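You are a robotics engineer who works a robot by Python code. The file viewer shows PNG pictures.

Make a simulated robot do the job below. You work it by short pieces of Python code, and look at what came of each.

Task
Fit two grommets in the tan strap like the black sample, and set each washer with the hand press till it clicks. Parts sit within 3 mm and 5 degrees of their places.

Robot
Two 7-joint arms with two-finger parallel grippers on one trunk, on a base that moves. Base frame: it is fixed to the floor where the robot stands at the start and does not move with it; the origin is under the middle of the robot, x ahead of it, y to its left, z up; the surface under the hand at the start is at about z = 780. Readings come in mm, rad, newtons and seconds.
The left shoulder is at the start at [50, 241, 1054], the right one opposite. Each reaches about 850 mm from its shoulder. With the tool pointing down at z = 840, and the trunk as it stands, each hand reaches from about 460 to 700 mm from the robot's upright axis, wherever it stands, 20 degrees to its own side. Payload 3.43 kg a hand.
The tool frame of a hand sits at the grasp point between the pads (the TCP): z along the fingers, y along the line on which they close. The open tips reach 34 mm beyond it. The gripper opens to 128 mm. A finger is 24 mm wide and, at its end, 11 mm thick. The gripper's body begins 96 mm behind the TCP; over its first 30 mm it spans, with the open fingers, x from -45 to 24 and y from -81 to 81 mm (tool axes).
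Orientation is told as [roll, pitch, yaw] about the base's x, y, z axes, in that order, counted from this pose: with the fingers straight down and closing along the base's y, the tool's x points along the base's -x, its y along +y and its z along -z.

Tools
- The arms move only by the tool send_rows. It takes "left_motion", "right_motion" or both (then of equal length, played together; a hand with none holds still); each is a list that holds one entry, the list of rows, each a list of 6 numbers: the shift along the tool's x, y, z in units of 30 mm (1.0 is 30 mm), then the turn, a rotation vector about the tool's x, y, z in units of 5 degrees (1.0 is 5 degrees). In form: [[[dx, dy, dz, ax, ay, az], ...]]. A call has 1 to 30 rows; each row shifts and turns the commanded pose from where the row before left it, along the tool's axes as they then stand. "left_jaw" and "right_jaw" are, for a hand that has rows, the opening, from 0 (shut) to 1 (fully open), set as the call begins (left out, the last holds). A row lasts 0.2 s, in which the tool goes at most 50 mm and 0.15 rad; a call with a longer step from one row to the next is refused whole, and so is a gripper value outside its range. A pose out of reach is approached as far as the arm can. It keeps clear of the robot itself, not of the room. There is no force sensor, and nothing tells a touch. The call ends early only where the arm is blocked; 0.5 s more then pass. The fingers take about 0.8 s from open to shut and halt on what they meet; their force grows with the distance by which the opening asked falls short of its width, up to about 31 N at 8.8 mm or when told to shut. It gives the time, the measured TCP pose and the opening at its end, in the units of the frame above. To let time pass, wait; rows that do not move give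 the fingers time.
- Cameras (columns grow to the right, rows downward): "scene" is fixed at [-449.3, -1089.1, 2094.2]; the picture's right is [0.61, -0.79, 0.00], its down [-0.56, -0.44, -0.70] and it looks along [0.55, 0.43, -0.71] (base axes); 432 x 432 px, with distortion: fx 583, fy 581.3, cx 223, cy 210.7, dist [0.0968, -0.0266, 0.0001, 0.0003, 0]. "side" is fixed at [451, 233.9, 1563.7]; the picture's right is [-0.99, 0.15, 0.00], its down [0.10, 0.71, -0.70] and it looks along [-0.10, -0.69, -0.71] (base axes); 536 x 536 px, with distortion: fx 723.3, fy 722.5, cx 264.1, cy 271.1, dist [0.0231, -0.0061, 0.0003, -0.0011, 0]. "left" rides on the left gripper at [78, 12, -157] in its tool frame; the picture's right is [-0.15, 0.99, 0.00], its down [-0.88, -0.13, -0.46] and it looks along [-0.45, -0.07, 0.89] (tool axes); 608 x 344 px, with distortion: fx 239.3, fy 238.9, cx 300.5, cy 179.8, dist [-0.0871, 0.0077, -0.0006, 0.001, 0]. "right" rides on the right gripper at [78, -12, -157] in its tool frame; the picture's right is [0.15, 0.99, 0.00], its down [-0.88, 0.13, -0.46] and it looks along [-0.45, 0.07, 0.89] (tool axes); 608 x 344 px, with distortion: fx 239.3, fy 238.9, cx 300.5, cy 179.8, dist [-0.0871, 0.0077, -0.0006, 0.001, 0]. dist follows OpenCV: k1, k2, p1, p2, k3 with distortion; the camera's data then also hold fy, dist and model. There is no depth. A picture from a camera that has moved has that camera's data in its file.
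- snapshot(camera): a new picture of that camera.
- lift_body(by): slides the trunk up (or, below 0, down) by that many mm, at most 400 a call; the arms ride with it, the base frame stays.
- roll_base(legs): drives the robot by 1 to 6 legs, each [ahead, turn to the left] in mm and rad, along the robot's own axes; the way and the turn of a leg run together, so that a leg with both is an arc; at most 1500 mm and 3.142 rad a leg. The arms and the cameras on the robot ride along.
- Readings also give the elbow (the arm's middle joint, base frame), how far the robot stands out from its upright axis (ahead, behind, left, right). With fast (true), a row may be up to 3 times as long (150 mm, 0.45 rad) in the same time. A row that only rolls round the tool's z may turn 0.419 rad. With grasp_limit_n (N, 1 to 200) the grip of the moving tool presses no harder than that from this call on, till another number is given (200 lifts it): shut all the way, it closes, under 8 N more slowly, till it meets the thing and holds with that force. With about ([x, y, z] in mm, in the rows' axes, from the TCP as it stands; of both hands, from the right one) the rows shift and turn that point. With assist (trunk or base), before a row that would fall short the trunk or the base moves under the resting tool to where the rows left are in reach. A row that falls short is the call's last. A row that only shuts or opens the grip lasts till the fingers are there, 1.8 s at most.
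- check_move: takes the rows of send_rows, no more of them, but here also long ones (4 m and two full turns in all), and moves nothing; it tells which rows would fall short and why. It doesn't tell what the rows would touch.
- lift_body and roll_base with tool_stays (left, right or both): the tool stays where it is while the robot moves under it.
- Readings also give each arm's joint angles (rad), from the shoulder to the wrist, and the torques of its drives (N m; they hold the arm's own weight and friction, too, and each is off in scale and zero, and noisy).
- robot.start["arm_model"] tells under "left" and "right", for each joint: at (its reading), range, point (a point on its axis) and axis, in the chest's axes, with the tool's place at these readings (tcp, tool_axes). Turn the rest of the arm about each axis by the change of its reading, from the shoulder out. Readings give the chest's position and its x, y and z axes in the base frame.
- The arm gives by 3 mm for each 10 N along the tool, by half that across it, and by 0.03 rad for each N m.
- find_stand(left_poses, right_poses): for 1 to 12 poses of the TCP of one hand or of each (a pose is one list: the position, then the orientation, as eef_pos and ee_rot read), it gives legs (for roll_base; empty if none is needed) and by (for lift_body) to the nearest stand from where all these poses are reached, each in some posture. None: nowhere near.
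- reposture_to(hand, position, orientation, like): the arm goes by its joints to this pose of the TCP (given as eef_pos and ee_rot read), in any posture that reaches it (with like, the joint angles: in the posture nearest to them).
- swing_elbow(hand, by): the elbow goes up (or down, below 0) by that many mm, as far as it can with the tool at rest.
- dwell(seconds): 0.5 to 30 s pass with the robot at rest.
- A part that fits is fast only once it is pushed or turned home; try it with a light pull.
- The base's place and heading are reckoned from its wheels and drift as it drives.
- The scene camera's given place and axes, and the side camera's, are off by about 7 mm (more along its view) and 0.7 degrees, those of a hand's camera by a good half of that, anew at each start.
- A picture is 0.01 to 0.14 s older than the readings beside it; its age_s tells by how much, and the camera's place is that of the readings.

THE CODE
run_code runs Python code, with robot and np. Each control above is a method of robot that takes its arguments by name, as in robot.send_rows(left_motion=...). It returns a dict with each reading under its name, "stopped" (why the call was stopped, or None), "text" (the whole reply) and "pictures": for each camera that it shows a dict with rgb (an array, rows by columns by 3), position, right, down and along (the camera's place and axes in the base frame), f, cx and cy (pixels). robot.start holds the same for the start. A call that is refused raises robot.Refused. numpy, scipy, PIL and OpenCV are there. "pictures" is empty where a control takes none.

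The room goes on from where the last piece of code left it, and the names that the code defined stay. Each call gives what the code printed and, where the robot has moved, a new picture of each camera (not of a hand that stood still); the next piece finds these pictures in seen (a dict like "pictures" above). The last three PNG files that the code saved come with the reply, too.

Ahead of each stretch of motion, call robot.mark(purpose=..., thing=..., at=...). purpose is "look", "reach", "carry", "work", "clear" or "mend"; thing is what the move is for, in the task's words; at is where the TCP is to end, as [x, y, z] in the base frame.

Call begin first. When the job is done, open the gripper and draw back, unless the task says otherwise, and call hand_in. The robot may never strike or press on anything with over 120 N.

Request:
begin()

```text
The code runs in /workdir/runs/start0.
clock: 0.0
left_eef_pos: [367.7, -61.0, 1063.5]
left_ee_rot: [-0.001, 0.0, 0.002]
left_grip_width: 128.0
left_joint angles: [2.005, -0.019, -1.281, 1.344, -1.185, 1.918, -1.644]
left_joint torques: [11.28, 1.75, 5.21, -1.54, -0.14, 0.09, 0.09]
left_elbow: [329.4, 216.0, 1189.9]
right_eef_pos: [337.4, -379.2, 1132.2]
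right_ee_rot: [-0.001, 0.003, 0.001]
right_grip_width: 128.0
right_joint angles: [-0.101, 2.203, 0.654, 1.623, -0.853, 1.958, -2.693]
right_joint torques: [5.42, 7.57, 4.1, -3.59, 0.03, 0.09, 0.03]
right_elbow: [84.7, -485.5, 1243.5]
trunk travel left (down, up): [-225.0, 176.0]
robot x, y, heading: [-0.5, 2.4, -0.001]
stands out: [413.0, 280.0, 295.0, 556.0]
chest position: [0.4, 0.4, 1053.6]
chest axes: [[1.0, 0.0, 0.0], [0.0, 1.0, 0.0], [0.0, 0.0, 1.0]]
at 0 s; pictures: scene, right, left, side
```

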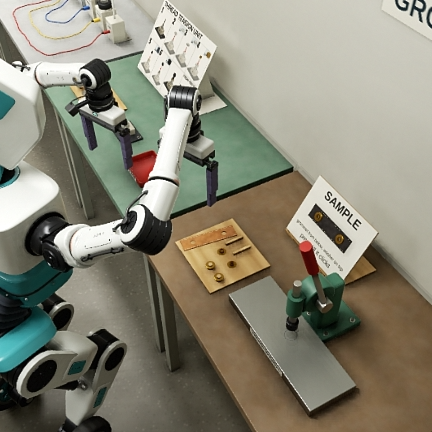

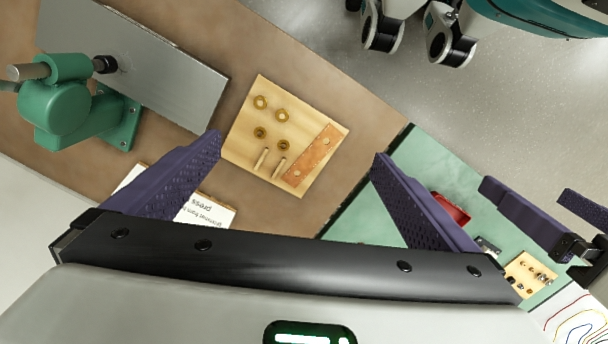

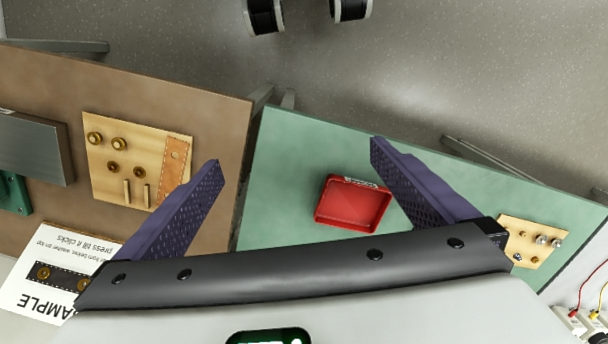

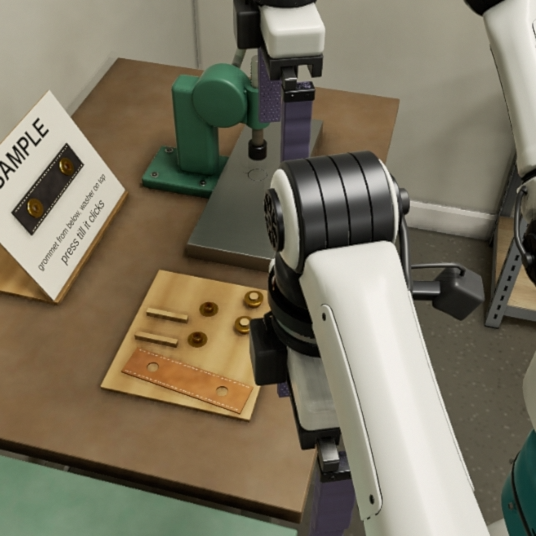

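```python
from PIL import Image
import cv2, json
print(robot.start.keys())
print(robot.start['text'])
print(robot.start['arm_model'])
P=robot.start['pictures']
for k,v in P.items():
    print(k,{a:(b if a!='rgb' else b.shape) for a,b in v.items()})
def crop(pic,box,s,name):
    im=Image.fromarray(pic['rgb'] if isinstance(pic,dict) else pic).crop(box)
    im=im.resize((int(im.width*s),int(im.height*s)),Image.LANCZOS); im.save(name)
crop(P['side'],(0,40,340,440),3,'a.png')
crop(P['scene'],(160,170,400,420),4.5,'b.png')
crop(P['right'],(0,0,380,240),3.5,'c.png')
```

```text
dict_keys(['stopped', 'text', 'clock', 'left_eef_pos', 'left_ee_rot', 'left_grip_width', 'left_joint angles', 'left_joint torques', 'left_elbow', 'right_eef_pos', 'right_ee_rot', 'right_grip_width', 'right_joint angles', 'right_joint torques', 'right_elbow', 'trunk travel left (down, up)', 'robot x, y, heading', 'stands out', 'chest position', 'chest axes', 'pictures', 'arm_model'])
clock: 0.0
left_eef_pos: [367.7, -61.0, 1063.5]
left_ee_rot: [-0.001, 0.0, 0.002]
left_grip_width: 128.0
left_joint angles: [2.005, -0.019, -1.281, 1.344, -1.185, 1.918, -1.644]
left_joint torques: [11.28, 1.75, 5.21, -1.54, -0.14, 0.09, 0.09]
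left_elbow: [329.4, 216.0, 1189.9]
right_eef_pos: [337.4, -379.2, 1132.2]
right_ee_rot: [-0.001, 0.003, 0.001]
right_grip_width: 128.0
right_joint angles: [-0.101, 2.203, 0.654, 1.623, -0.853, 1.958, -2.693]
right_joint torques: [5.42, 7.57, 4.1, -3.59, 0.03, 0.09, 0.03]
right_elbow: [84.7, -485.5, 1243.5]
trunk travel left (down, up): [-225.0, 176.0]
robot x, y, heading: [-0.5, 2.4, -0.001]
stands out: [413.0, 280.0, 295.0, 556.0]
chest position: [0.4, 0.4, 1053.6]
chest axes: [[1.0, 0.0, 0.0], [0.0, 1.0, 0.0], [0.0, 0.0, 1.0]]
{'left': {'at': [2.00521, -0.01885, -1.28037, 1.34443, -1.18543, 1.91759, -1.64445], 'range': [[-1.15192, 2.96706], [-0.40143, 2.56563], [-2.56563, 2.56563], [0.03491, 2.51327], [-2.86234, 2.86234], [-2.00713, 2.00713], [-3.00197, 3.00197]], 'point': [[50.0, 176.8, 0.0], [50.0, 241.2, 0.0], [134.3, 239.4, 39.1], [328.4, 216.1, 135.5], [353.4, 130.0, 175.2], [367.7, -61.3, 244.6], [367.7, -61.3, 189.6]], 'axis': [[0.0, -1.0, 0.0], [-0.4209, 0.0, 0.9071], [-0.9069, 0.0189, -0.4208], [0.3984, -0.2864, -0.8714], [-0.0701, 0.9377, -0.3402], [0.9972, 0.0746, 0.0001], [-0.0001, 0.0004, 1.0]], 'slides': [False, False, False, False, False, False, False], 'tcp': [367.8, -61.4, 8.6], 'tool_axes': [[-1.0, -0.001, -0.0001], [-0.001, 1.0, -0.0004], [0.0001, -0.0004, -1.0]]}, 'right': {'at': [-0.10088, 2.20261, 0.65397, 1.62263, -0.85416, 1.95878, -2.69392], 'range': [[-1.15192, 2.96706], [-0.40143, 2.56563], [-2.56563, 2.56563], [0.03491, 2.51327], [-2.86234, 2.86234], [-2.00713, 2.00713], [-3.00197, 3.00197]], 'point': [[50.0, -176.7, 0.0], [50.0, -241.1, 0.0], [55.5, -316.2, 54.6], [85.2, -484.1, 190.3], [167.4, -461.4, 238.7], [337.8, -379.7, 315.7], [337.7, -379.7, 260.7]], 'axis': [[0.0, -1.0, 0.0], [-0.9949, 0.0, 0.1008], [0.0595, -0.8069, 0.5876], [-0.5408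, 0.4687, 0.6985], [0.8349, 0.4006, 0.3775], [-0.4327, 0.9015, 0.0003], [-0.001, -0.0001, -1.0]], 'slides': [False, False, False, False, False, False, False], 'tcp': [337.5, -379.7, 79.7], 'tool_axes': [[-1.0, 0.0002, 0.001], [0.0002, 1.0, -0.0001], [-0.001, -0.0001, -1.0]]}}
scene {'position': array([ -449.3, -1089.1,  2094.2]), 'right': array([ 0.6125, -0.7905,  0.    ]), 'down': array([-0.5632, -0.4364, -0.7016]), 'along': array([ 0.5546,  0.4297, -0.7125]), 'f': 583.0, 'cx': 223.0, 'cy': 210.7, 'fy': 581.3, 'dist': array([ 0.0968, -0.0266,  0.0001,  0.0003,  0.    ]), 'model': 'radial', 'age_s': 0.032, 'rgb': (432, 432, 3)}
right {'position': array([ 259.2, -392.5, 1290.9]), 'right': array([-1.459e-01,  9.892e-01, -9.000e-04]), 'down': array([0.8808, 0.1303, 0.4552]), 'along': array([ 0.4505,  0.0657, -0.8904]), 'f': 239.3, 'cx': 300.5, 'cy': 179.8, 'fy': 238.9, 'dist': array([-0.0871,  0.0077, -0.0006,  0.001 ,  0.    ]), 'model': 'radial', 'age_s': 0.048, 'rgb': (344, 608, 3)}
left {'position': array([ 289.5,  -50.7, 1219.1]), 'right': array([ 1.446e-01,  9.895e-01, -7.000e-04]), 'down': array([ 0.8804, -0.1283,  0.4566]), 'along': array([ 0.4517, -0.0666, -0.8896]), 'f': 239.3, 'cx': 300.5, 'cy': 179.8, 'fy': 238.9, 'dist': array([-0.0871,  0.0077, -0.0006,  0.001 ,  0.    ]), 'model': 'radial', 'age_s': 0.044, 'rgb': (344, 608, 3)}
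side {'position': array([ 451. ,  233.9, 1563.7]), 'right': array([-0.9892,  0.1469,  0.    ]), 'down': array([ 0.1048,  0.7056, -0.7008]), 'along': array([-0.103 , -0.6932, -0.7133]), 'f': 723.3, 'cx': 264.1, 'cy': 271.1, 'fy': 722.5, 'dist': array([ 0.0231, -0.0061,  0.0003, -0.0011,  0.    ]), 'model': 'radial', 'age_s': 0.045, 'rgb': (536, 536, 3)}
at 0 s; pictures: a.png, b.png, c.png
```

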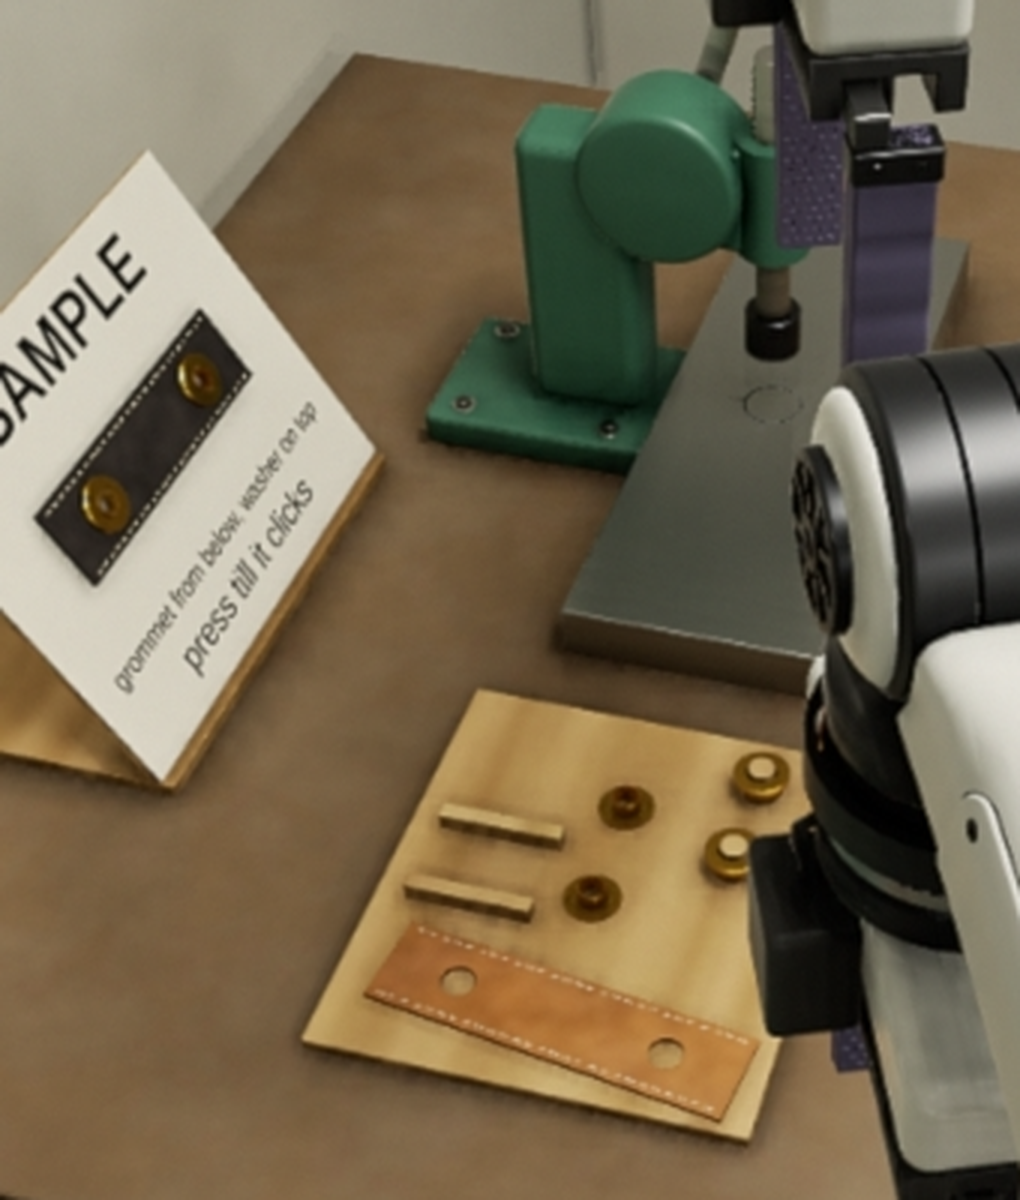

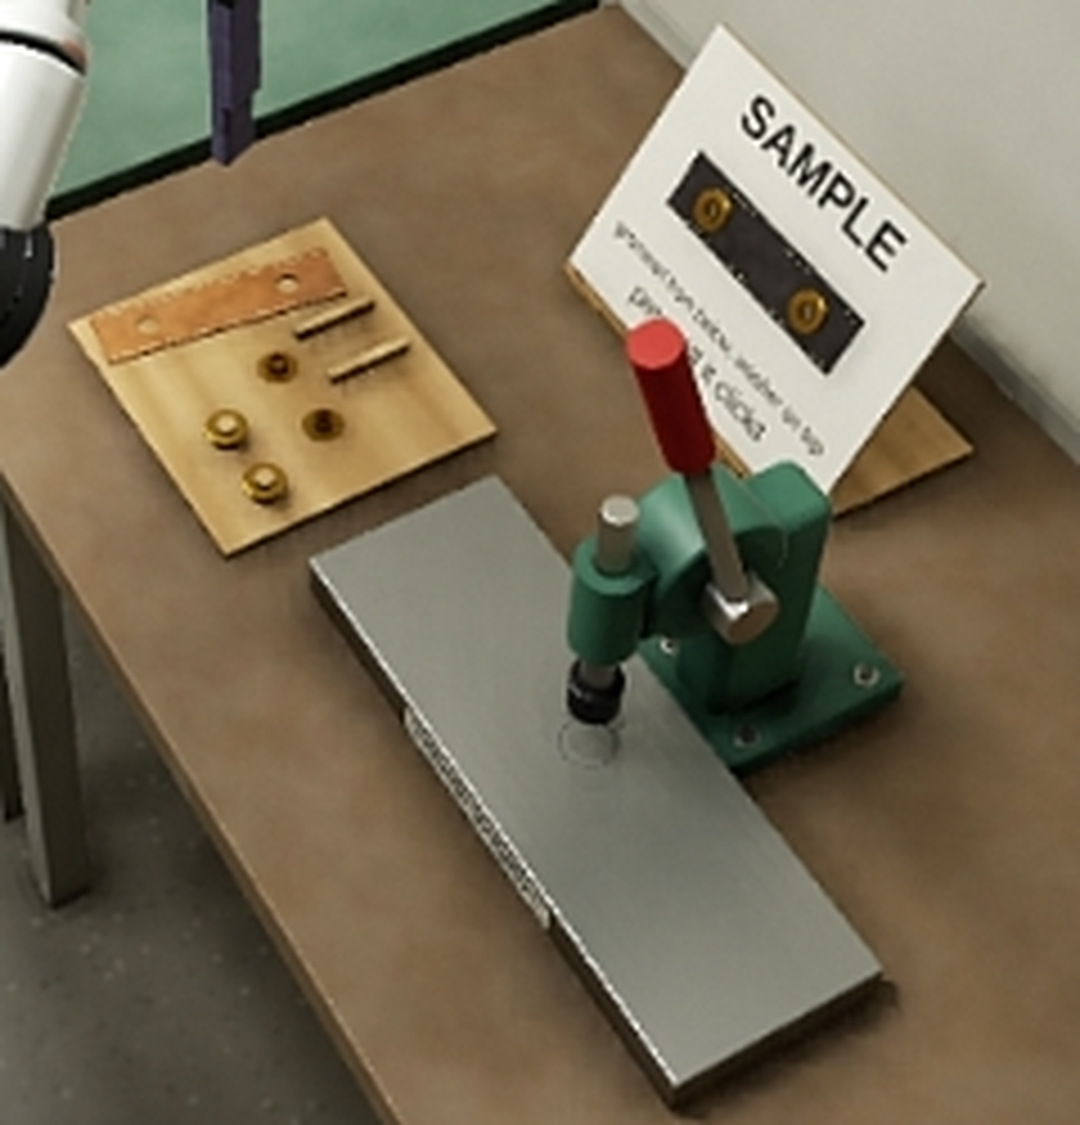

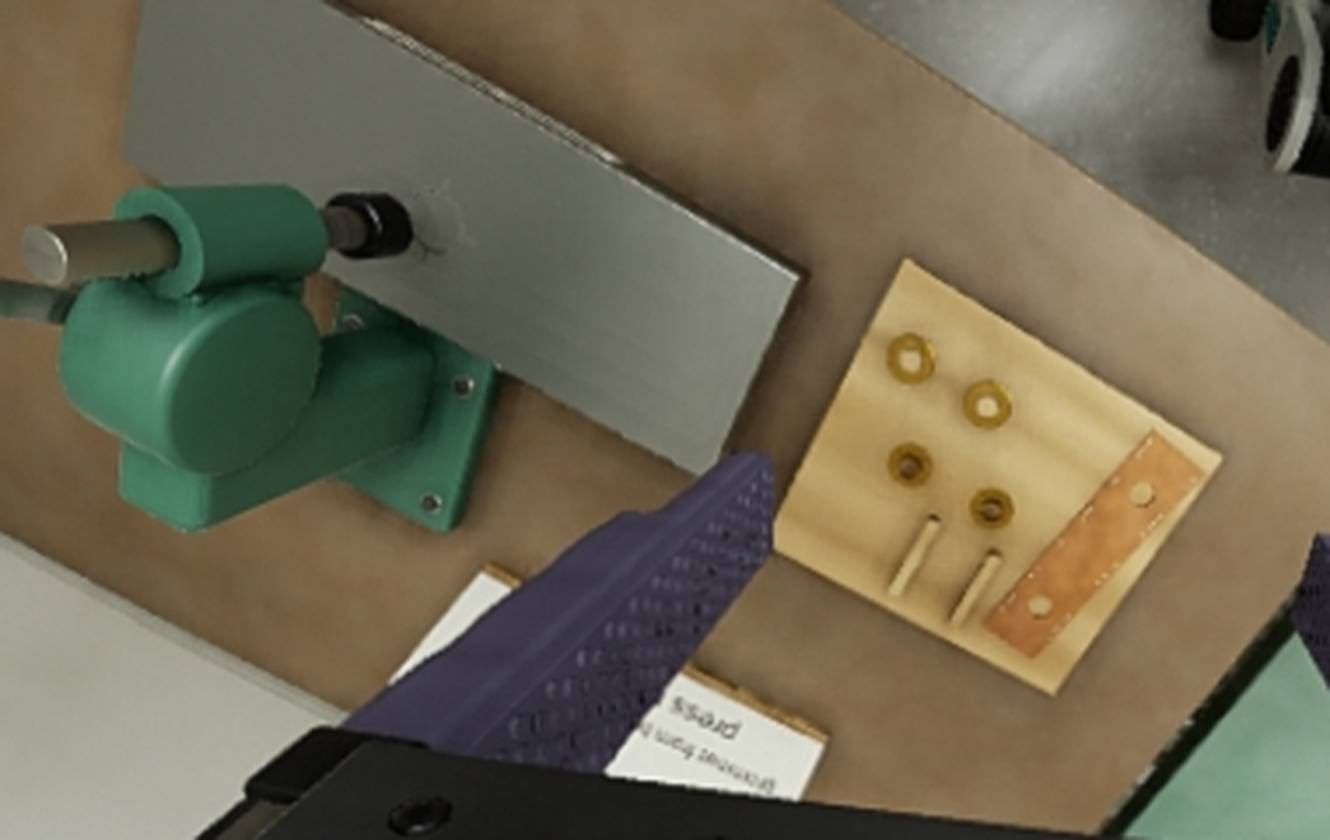

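```python
from scipy.spatial.transform import Rotation as Rot
np.set_printoptions(precision=2,suppress=True,linewidth=150)
def Kof(p): return np.array([[p['f'],0,p['cx']],[0,p.get('fy',p['f']),p['cy']],[0,0,1.]])
def Rof(p): return np.array([p['right'],p['down'],p['along']])
def ray(p,uv):
    n=cv2.undistortPointsIter(np.array([[uv]],float),Kof(p),np.array(p['dist'],float),None,None,(3,100,1e-9))[0,0]
    d=Rof(p).T@np.array([n[0],n[1],1]); return np.array(p['position'],float),d/np.linalg.norm(d)
def proj(p,X):
    X=np.atleast_2d(np.array(X,float)); c=(X-p['position'])@Rof(p).T
    uv,_=cv2.projectPoints(c,np.zeros(3),np.zeros(3),Kof(p),np.array(p['dist'],float)); return uv[:,0,:].squeeze()
def onz(p,uv,z):
    o,d=ray(p,uv); return o+d*(z-o[2])/d[2]
def tri(obs):
    A=np.zeros((3,3));b=np.zeros(3);rs=[]
    for p,uv in obs:
        o,d=ray(p,uv);M=np.eye(3)-np.outer(d,d);A+=M;b+=M@o;rs.append((o,M))
    X=np.linalg.solve(A,b); return X,[round(float(np.linalg.norm(M@(X-o))),1) for o,M in rs]
from PIL import ImageDraw
def gcrop(pic,box,s,name,step=10,pts=None):
    im=Image.fromarray(pic['rgb']).crop(box)
    im=im.resize((int(im.width*s),int(im.height*s)),Image.BICUBIC); d=ImageDraw.Draw(im)
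    if step:
        for x in range((box[0]//step+1)*step,box[2],step):
            X=(x+0.5-box[0])*s; d.line([(X,0),(X,8)],fill=(255,255,0)); d.text((X+2,8),str(x),fill=(255,255,0))
        for y in range((box[1]//step+1)*step,box[3],step):
            Y=(y+0.5-box[1])*s; d.line([(0,Y),(8,Y)],fill=(255,255,0)); d.text((10,Y-4),str(y),fill=(255,255,0))
    if pts is not None:
        for u,v in np.atleast_2d(pts):
            X=(u+0.5-box[0])*s;Y=(v+0.5-box[1])*s; d.ellipse([X-1.5,Y-1.5,X+1.5,Y+1.5],fill=(255,0,255))
    im.save(name)
gcrop(P['side'],(90,260,280,430),6,'a.png')
gcrop(P['left'],(70,100,210,220),8,'b.png')
gcrop(P['right'],(210,65,360,205),8,'c.png')
```

```text
at 0 s; pictures: a.png, b.png, c.png
```

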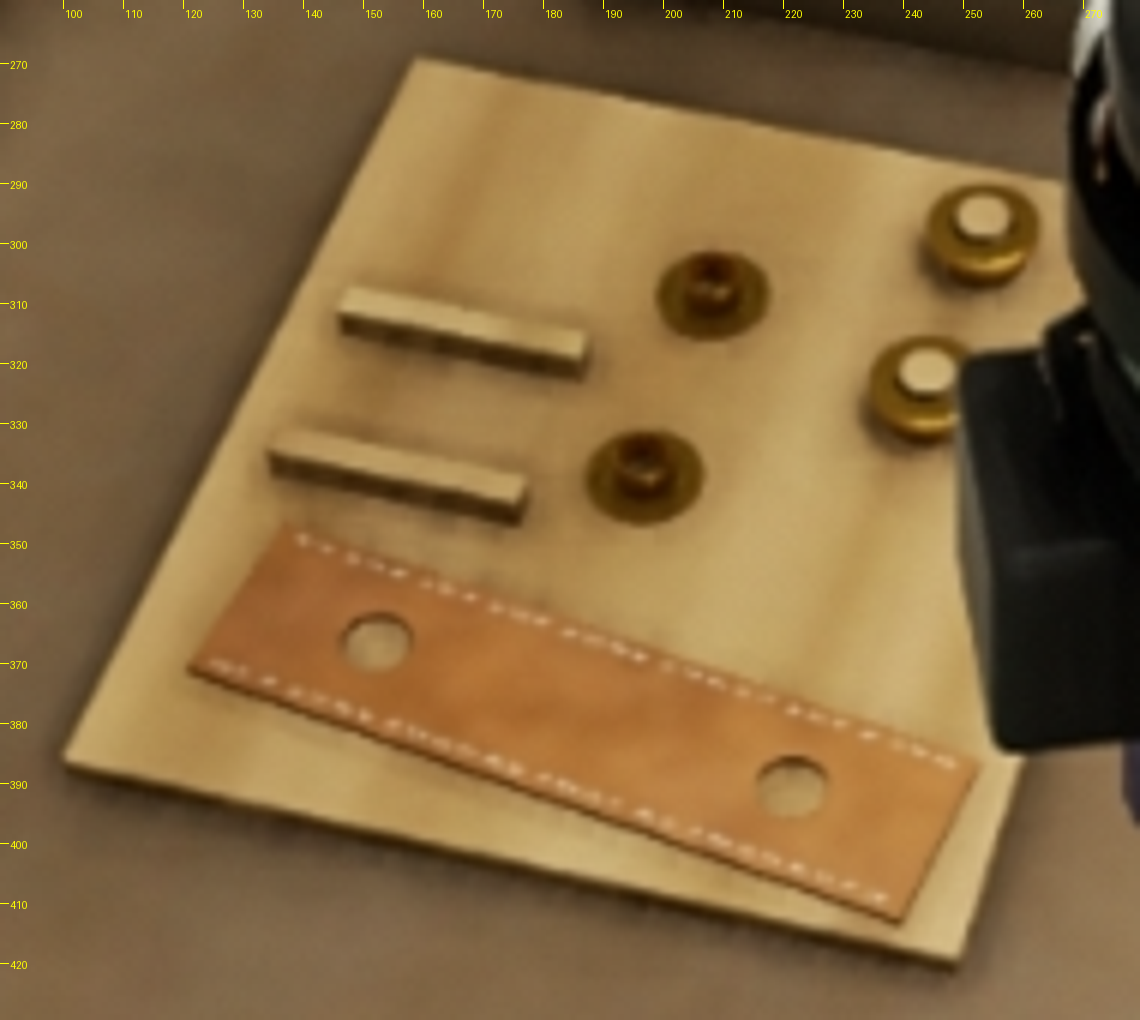

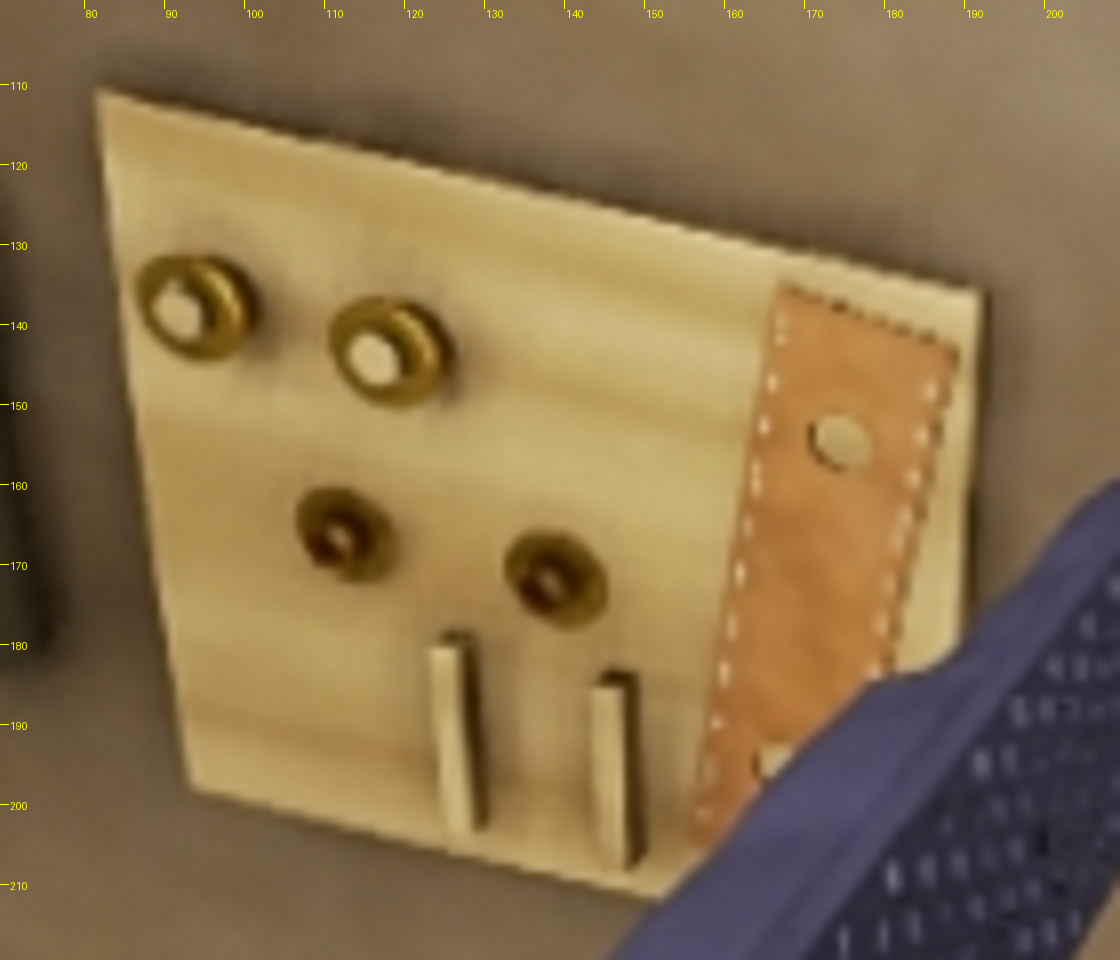

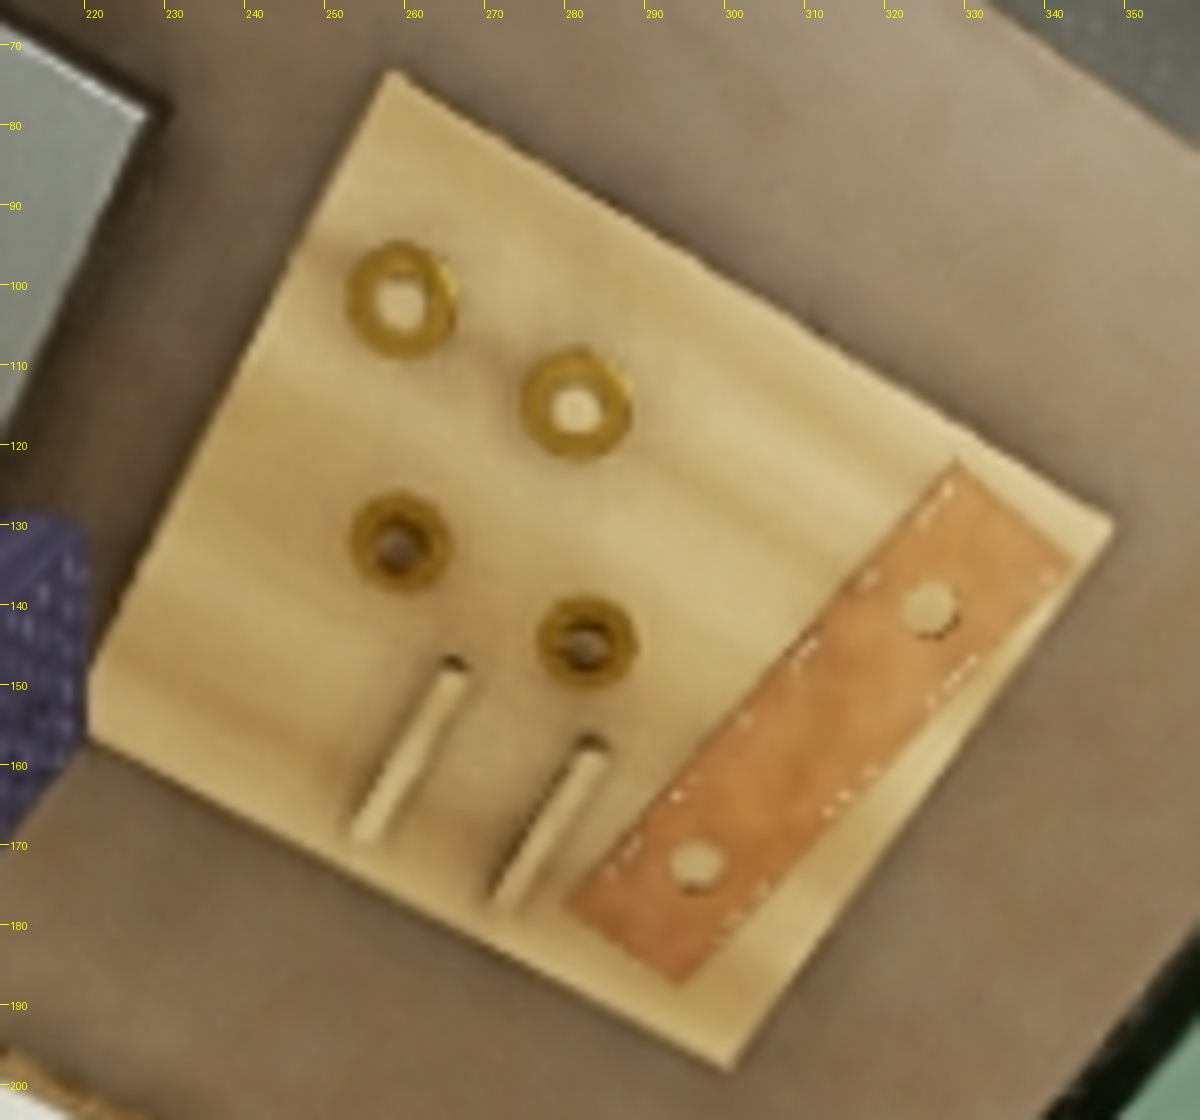

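```python
def px(box,s): return lambda X,Y:(X/s+box[0]-0.5,Y/s+box[1]-0.5)
a=px((90,260),6);b=px((70,100),8);c=px((210,65),8);e=px((160,170),4.5)
O={'A':dict(side=a(415,58),left=b(190,785),scene=e(497,431)),
'B':dict(side=a(63,755),right=c(730,1070),scene=e(326,217)),
'C':dict(side=a(958,960),left=b(985,292),right=c(1115,525),scene=e(68,326)),
'D':dict(left=b(97,90),right=c(392,68),scene=e(228,553)),
'g1':dict(side=a(713,296),left=b(348,535),right=c(401,542),scene=e(322,424)),
'g2':dict(side=a(644,477),left=b(556,580),right=c(587,642),scene=e(278,367)),
'w1':dict(side=a(983,217),left=b(181,309),right=c(400,305),scene=e(266,480)),
'w2':dict(side=a(928,371),left=b(375,358),right=c(576,410),scene=e(227,425)),
'h1':dict(side=a(377,642),right=c(697,866),scene=e(287,283)),
'h2':dict(side=a(793,787),left=b(841,442),right=c(930,610),scene=e(148,325)),
's1':dict(side=a(287,522),right=c(565,905)),
's2':dict(side=a(188,667),right=c(680,988)),
's3':dict(side=a(900,920),right=c(1075,565),left=b(960,348)),
's4':dict(side=a(978,765),right=c(957,460),left=b(780,285)),
}
for k,o in O.items(): print(k,*tri([(P[n],uv) for n,uv in o.items()]))
gcrop(P['side'],(130,0,340,280),4.5,'a.png')
gcrop(P['scene'],(220,230,370,425),6,'b.png')
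gcrop(P['right'],(0,0,240,160),5.5,'c.png')
```

```text
A [ 485.12 -546.09  789.96] [10.2, 6.5, 9.8]
B [ 571.52 -343.84  782.7 ] [10.2, 4.6, 8.4]
C [ 385.86 -268.46  782.65] [9.4, 5.2, 4.6, 8.3]
D [ 295.8  -470.18  792.22] [5.3, 2.6, 2.9]
g1 [ 418.   -456.95  789.74] [11.1, 5.7, 6.2, 8.6]
g2 [ 439.12 -404.64  788.87] [10.7, 6.1, 5.9, 8.5]
w1 [ 352.68 -461.47  801.57] [10.7, 5.0, 5.0, 7.8]
w2 [ 372.35 -415.03  801.95] [10.2, 5.3, 4.8, 8.2]
h1 [ 502.6  -363.11  785.59] [10.1, 5.6, 8.3]
h2 [ 415.3  -313.8   788.63] [9.8, 5.7, 4.7, 8.4]
s1 [ 526.63 -406.49  777.68] [6.3, 6.3]
s2 [ 549.53 -368.27  778.01] [6.1, 6.1]
s3 [ 399.82 -280.08  784.22] [6.4, 6.9, 3.6]
s4 [ 377.27 -317.84  784.28] [7.4, 7.8, 4.6]
at 0 s; pictures: a.png, b.png, c.png
```

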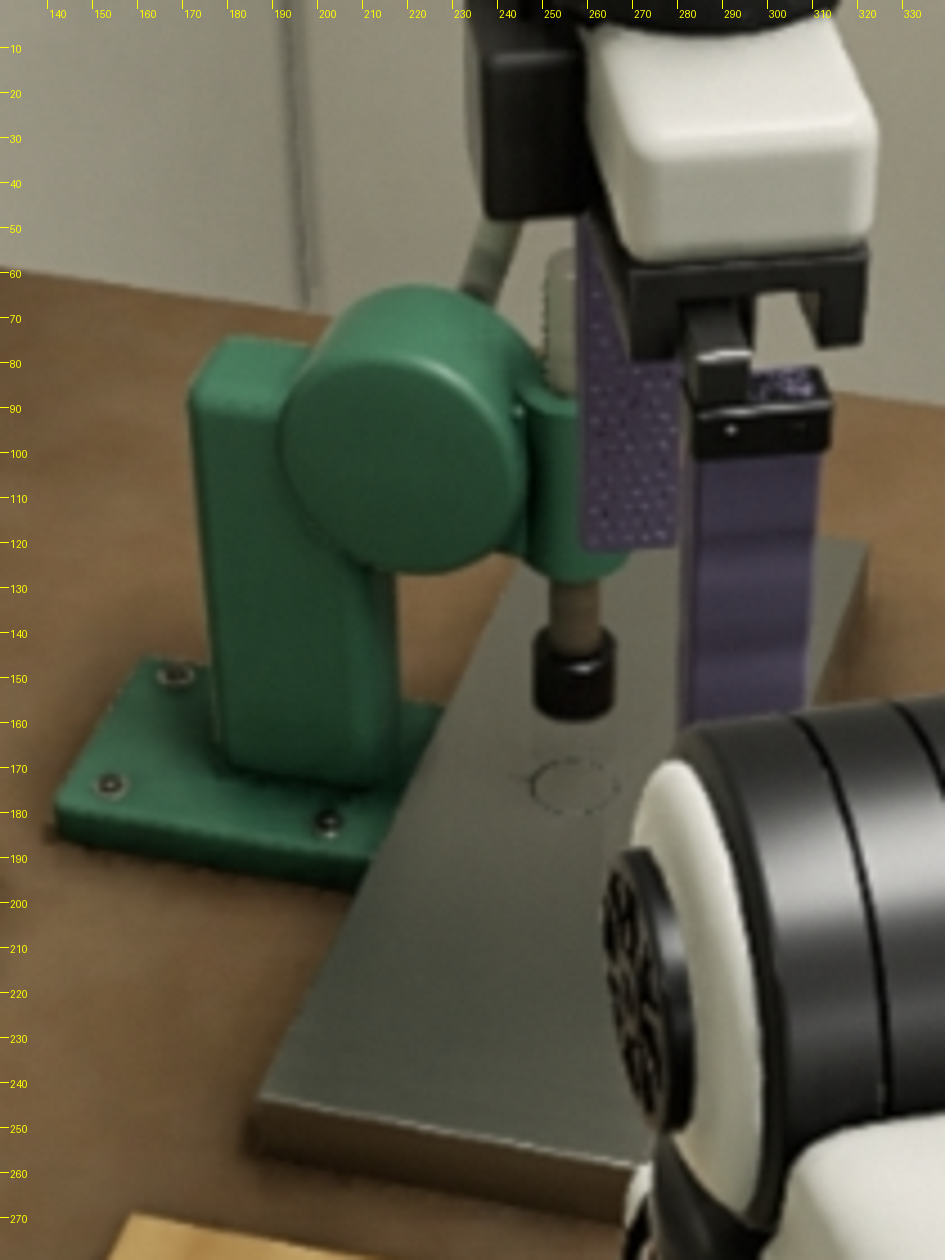

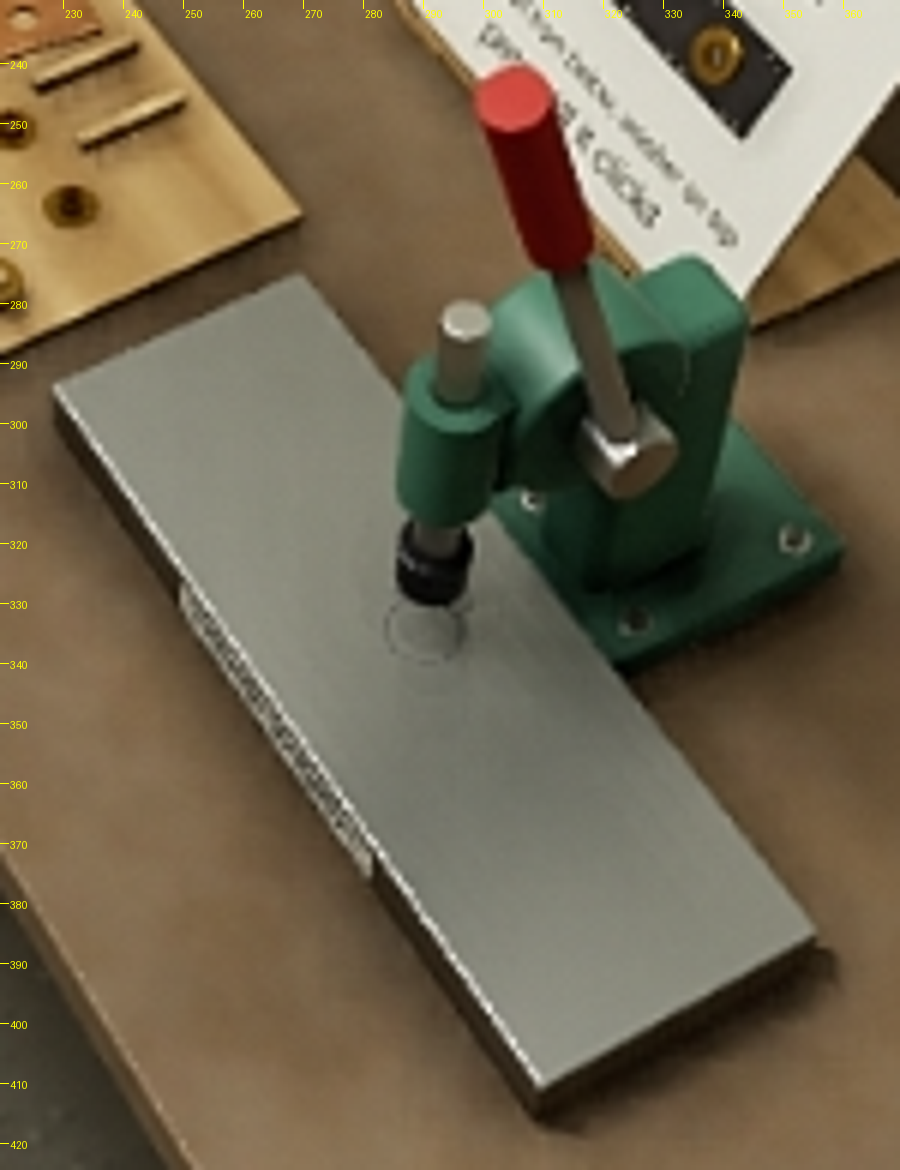

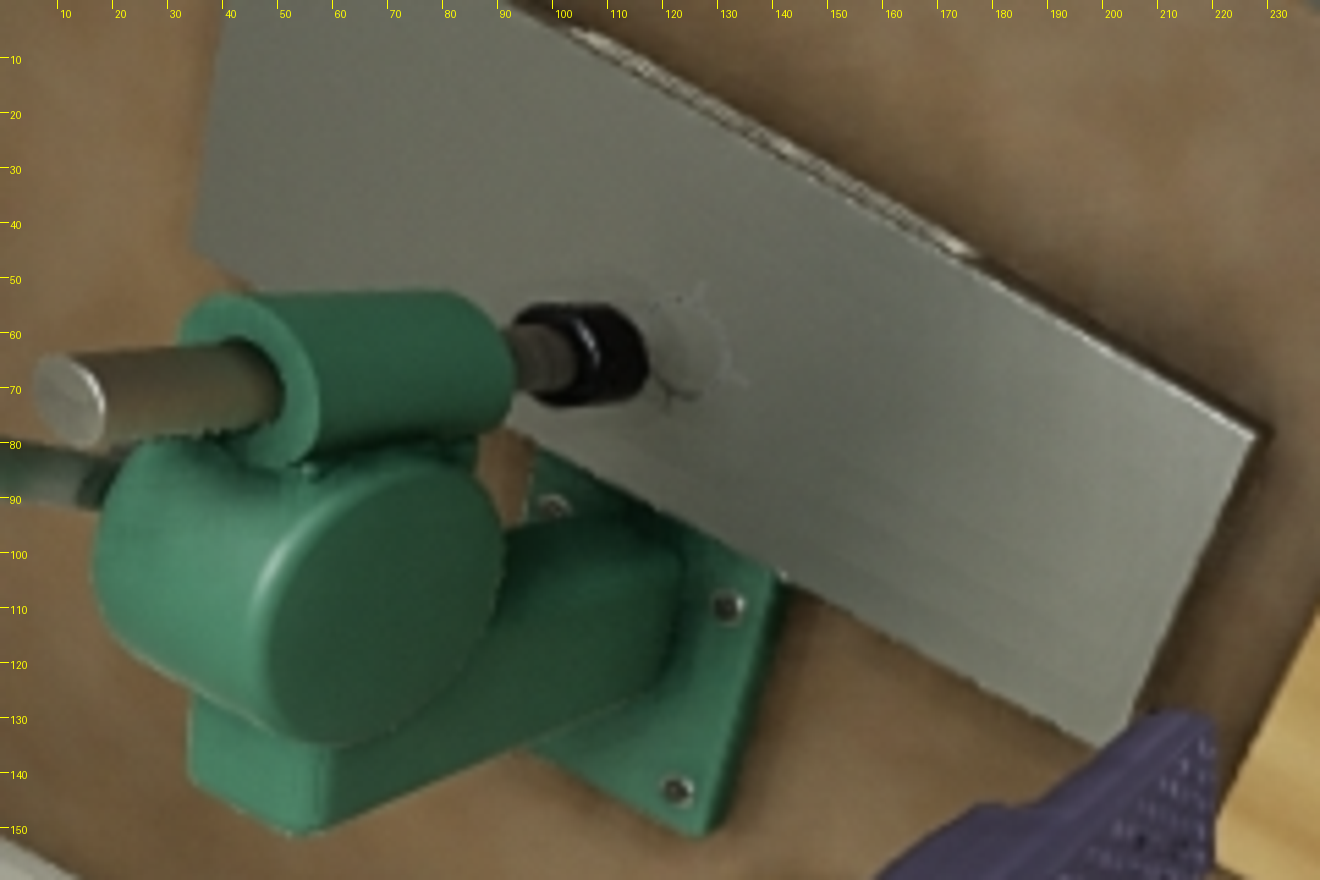

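```python
a=px((130,0),4.5);e=px((220,230),6);c=px((0,0),5.5)
O.update({'E':dict(side=a(260,1097),scene=e(300,275)),
'F':dict(scene=e(55,387),right=c(1255,437)),
'G':dict(side=a(868,545),scene=e(542,1085)),
'H':dict(scene=e(815,935),right=c(195,250)),
'ring':dict(side=a(574,786),scene=e(425,632),right=c(672,345)),
'sc_fn':dict(side=a(329,822),scene=e(533,498),right=c(727,607)),
'sc_bn':dict(side=a(110,785),right=c(678,790)),
'sc_bf':dict(side=a(175,675),scene=e(794,540)),
'sc_ff':dict(scene=e(636,620),right=c(553,510)),
'ramtop':dict(scene=e(465,320),right=c(70,400)),
})
from scipy.optimize import least_squares
def adj(p,d):
    q=dict(p); R=Rof(p); Rn=Rot.from_rotvec(d[3:]).as_matrix()@R
    q['position']=np.array(p['position'])+R.T@d[:3]; q['right'],q['down'],q['along']=Rn; return q
cams=['scene','side','left','right']; names=list(O)
X0=np.array([tri([(P[n],uv) for n,uv in O[k].items()])[0] for k in names])
sig={'scene':[5,5,8,.008,.008,.008],'side':[5,5,8,.008,.008,.008],'left':[2.5,2.5,4,.005,.005,.005],'right':[2.5,2.5,4,.005,.005,.005]}
def res(x):
    D={n:x[6*i:6*i+6] for i,n in enumerate(cams)}; X=x[24:].reshape(-1,3); r=[]
    Q={n:adj(P[n],D[n]) for n in cams}
    for n in cams: r+=list(D[n]/sig[n])
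    for k,Xk in zip(names,X):
        for n,uv in O[k].items(): r+=list((proj(Q[n],Xk)-uv)/0.5)
    ix=lambda k:X[names.index(k)]
    for grp in (['A','B','C','D'],['E','F','G','H','ring'],['s1','s2','s3','s4','h1','h2'],['g1','g2'],['w1','w2'],['sc_fn','sc_bn','sc_bf','sc_ff']):
        z=np.array([ix(k)[2] for k in grp]); r+=list((z-z.mean())/0.3)
    return np.array(r)
s=least_squares(res,np.r_[np.zeros(24),X0.ravel()],loss='soft_l1',x_scale='jac')
D0={n:s.x[6*i:6*i+6] for i,n in enumerate(cams)}
for n in cams: print(n,D0[n][:3],np.degrees(D0[n][3:]))
X1=dict(zip(names,s.x[24:].reshape(-1,3)))
Q={n:adj(P[n],D0[n]) for n in cams}
for k in names: print(k,X1[k],[ (n,np.round(proj(Q[n],X1[k])-uv,1).tolist()) for n,uv in O[k].items()])
crop(P['left'],(0,90,220,340),4.5,'a.png')
crop(P['scene'],(285,170,385,290),9,'b.png')
crop(P['side'],(0,110,130,290),6,'c.png')
```

```text
scene [-0.04 -1.14 -6.02] [-0.12 -0.21 -0.32]
side [ 1.01 -1.61  6.83] [-0.17 -0.66  0.19]
left [-0.62 -1.53  1.26] [-0.27 -0.12 -0.02]
right [0.95 2.33 0.57] [ 0.2  -0.09  0.02]
A [ 480.24 -547.39  791.81] [('side', [0.2, -0.0]), ('left', [0.2, 0.1]), ('scene', [0.2, 0.0])]
B [ 565.71 -346.22  791.88] [('side', [-0.1, 0.3]), ('right', [-0.4, -0.3]), ('scene', [-0.0, 0.2])]
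C [ 383.02 -267.88  791.71] [('side', [0.1, -0.1]), ('left', [-0.3, 0.1]), ('right', [0.3, 0.1]), ('scene', [-0.1, -0.5])]
D [ 298.19 -468.76  791.81] [('left', [0.0, -0.2]), ('right', [-0.3, 0.5]), ('scene', [-0.6, 0.1])]
g1 [ 415.19 -456.11  793.91] [('side', [0.0, -0.1]), ('left', [0.1, -0.2]), ('right', [0.1, 0.2]), ('scene', [0.2, 0.1])]
g2 [ 436.02 -403.87  793.9 ] [('side', [0.0, -0.2]), ('left', [0.2, -0.1]), ('right', [0.0, 0.2]), ('scene', [-0.0, 0.1])]
w1 [ 350.34 -459.88  806.81] [('side', [0.0, 0.1]), ('left', [-0.1, 0.2]), ('right', [-0.1, -0.2]), ('scene', [-0.1, -0.4])]
w2 [ 369.85 -414.07  806.88] [('side', [-0.2, 0.2]), ('left', [-0.0, -0.1]), ('right', [-0.2, -0.3]), ('scene', [0.0, -0.2])]
h1 [ 497.83 -364.71  794.83] [('side', [-0.0, 0.1]), ('right', [0.1, -0.0]), ('scene', [0.2, 0.3])]
h2 [ 412.28 -313.52  794.82] [('side', [-0.1, -0.0]), ('left', [0.2, 0.0]), ('right', [0.0, -0.2]), ('scene', [0.0, 0.1])]
s1 [ 516.12 -401.27  794.8 ] [('side', [0.0, 0.0]), ('right', [-0.1, 0.0])]
s2 [ 538.56 -364.14  794.79] [('side', [-0.0, -0.0]), ('right', [0.1, 0.0])]
s3 [ 394.16 -276.95  794.79] [('side', [-0.1, 0.1]), ('right', [0.2, -0.1]), ('left', [-0.4, 0.0])]
s4 [ 372.32 -313.79  794.76] [('side', [0.1, -0.3]), ('right', [0.2, 0.4]), ('left', [0.1, -0.1])]
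E [ 434.28 -574.97  813.14] [('side', [0.0, -0.0]), ('scene', [0.0, -0.1])]
F [ 313.76 -522.45  813.13] [('scene', [-0.2, -0.2]), ('right', [-0.2, -0.0])]
G [ 164.47 -867.9   813.16] [('side', [-0.2, -0.0]), ('scene', [-0.2, 0.2])]
H [ 285.34 -920.2   813.1 ] [('scene', [0.1, -0.5]), ('right', [-0.2, -0.2])]
ring [ 305.51 -727.45  813.22] [('side', [0.1, -0.1]), ('scene', [0.5, 0.9]), ('right', [1.2, 0.1])]
sc_fn [ 397.42 -724.76  807.99] [('side', [-0.0, 0.2]), ('scene', [0.3, -0.1]), ('right', [0.1, -0.2])]
sc_bn [ 475.84 -758.35  807.95] [('side', [0.1, 0.0]), ('right', [-0.1, 0.2])]
sc_bf [ 447.68 -824.77  807.93] [('side', [0.1, -0.1]), ('scene', [0.0, -0.2])]
sc_ff [ 369.05 -791.3   807.96] [('scene', [-0.2, 0.2]), ('right', [-0.1, 0.2])]
ramtop [ 306.05 -723.64 1028.19] [('scene', [-0.0, 0.0]), ('right', [-0.0, 0.0])]
at 0 s; pictures: a.png, b.png, c.png
```

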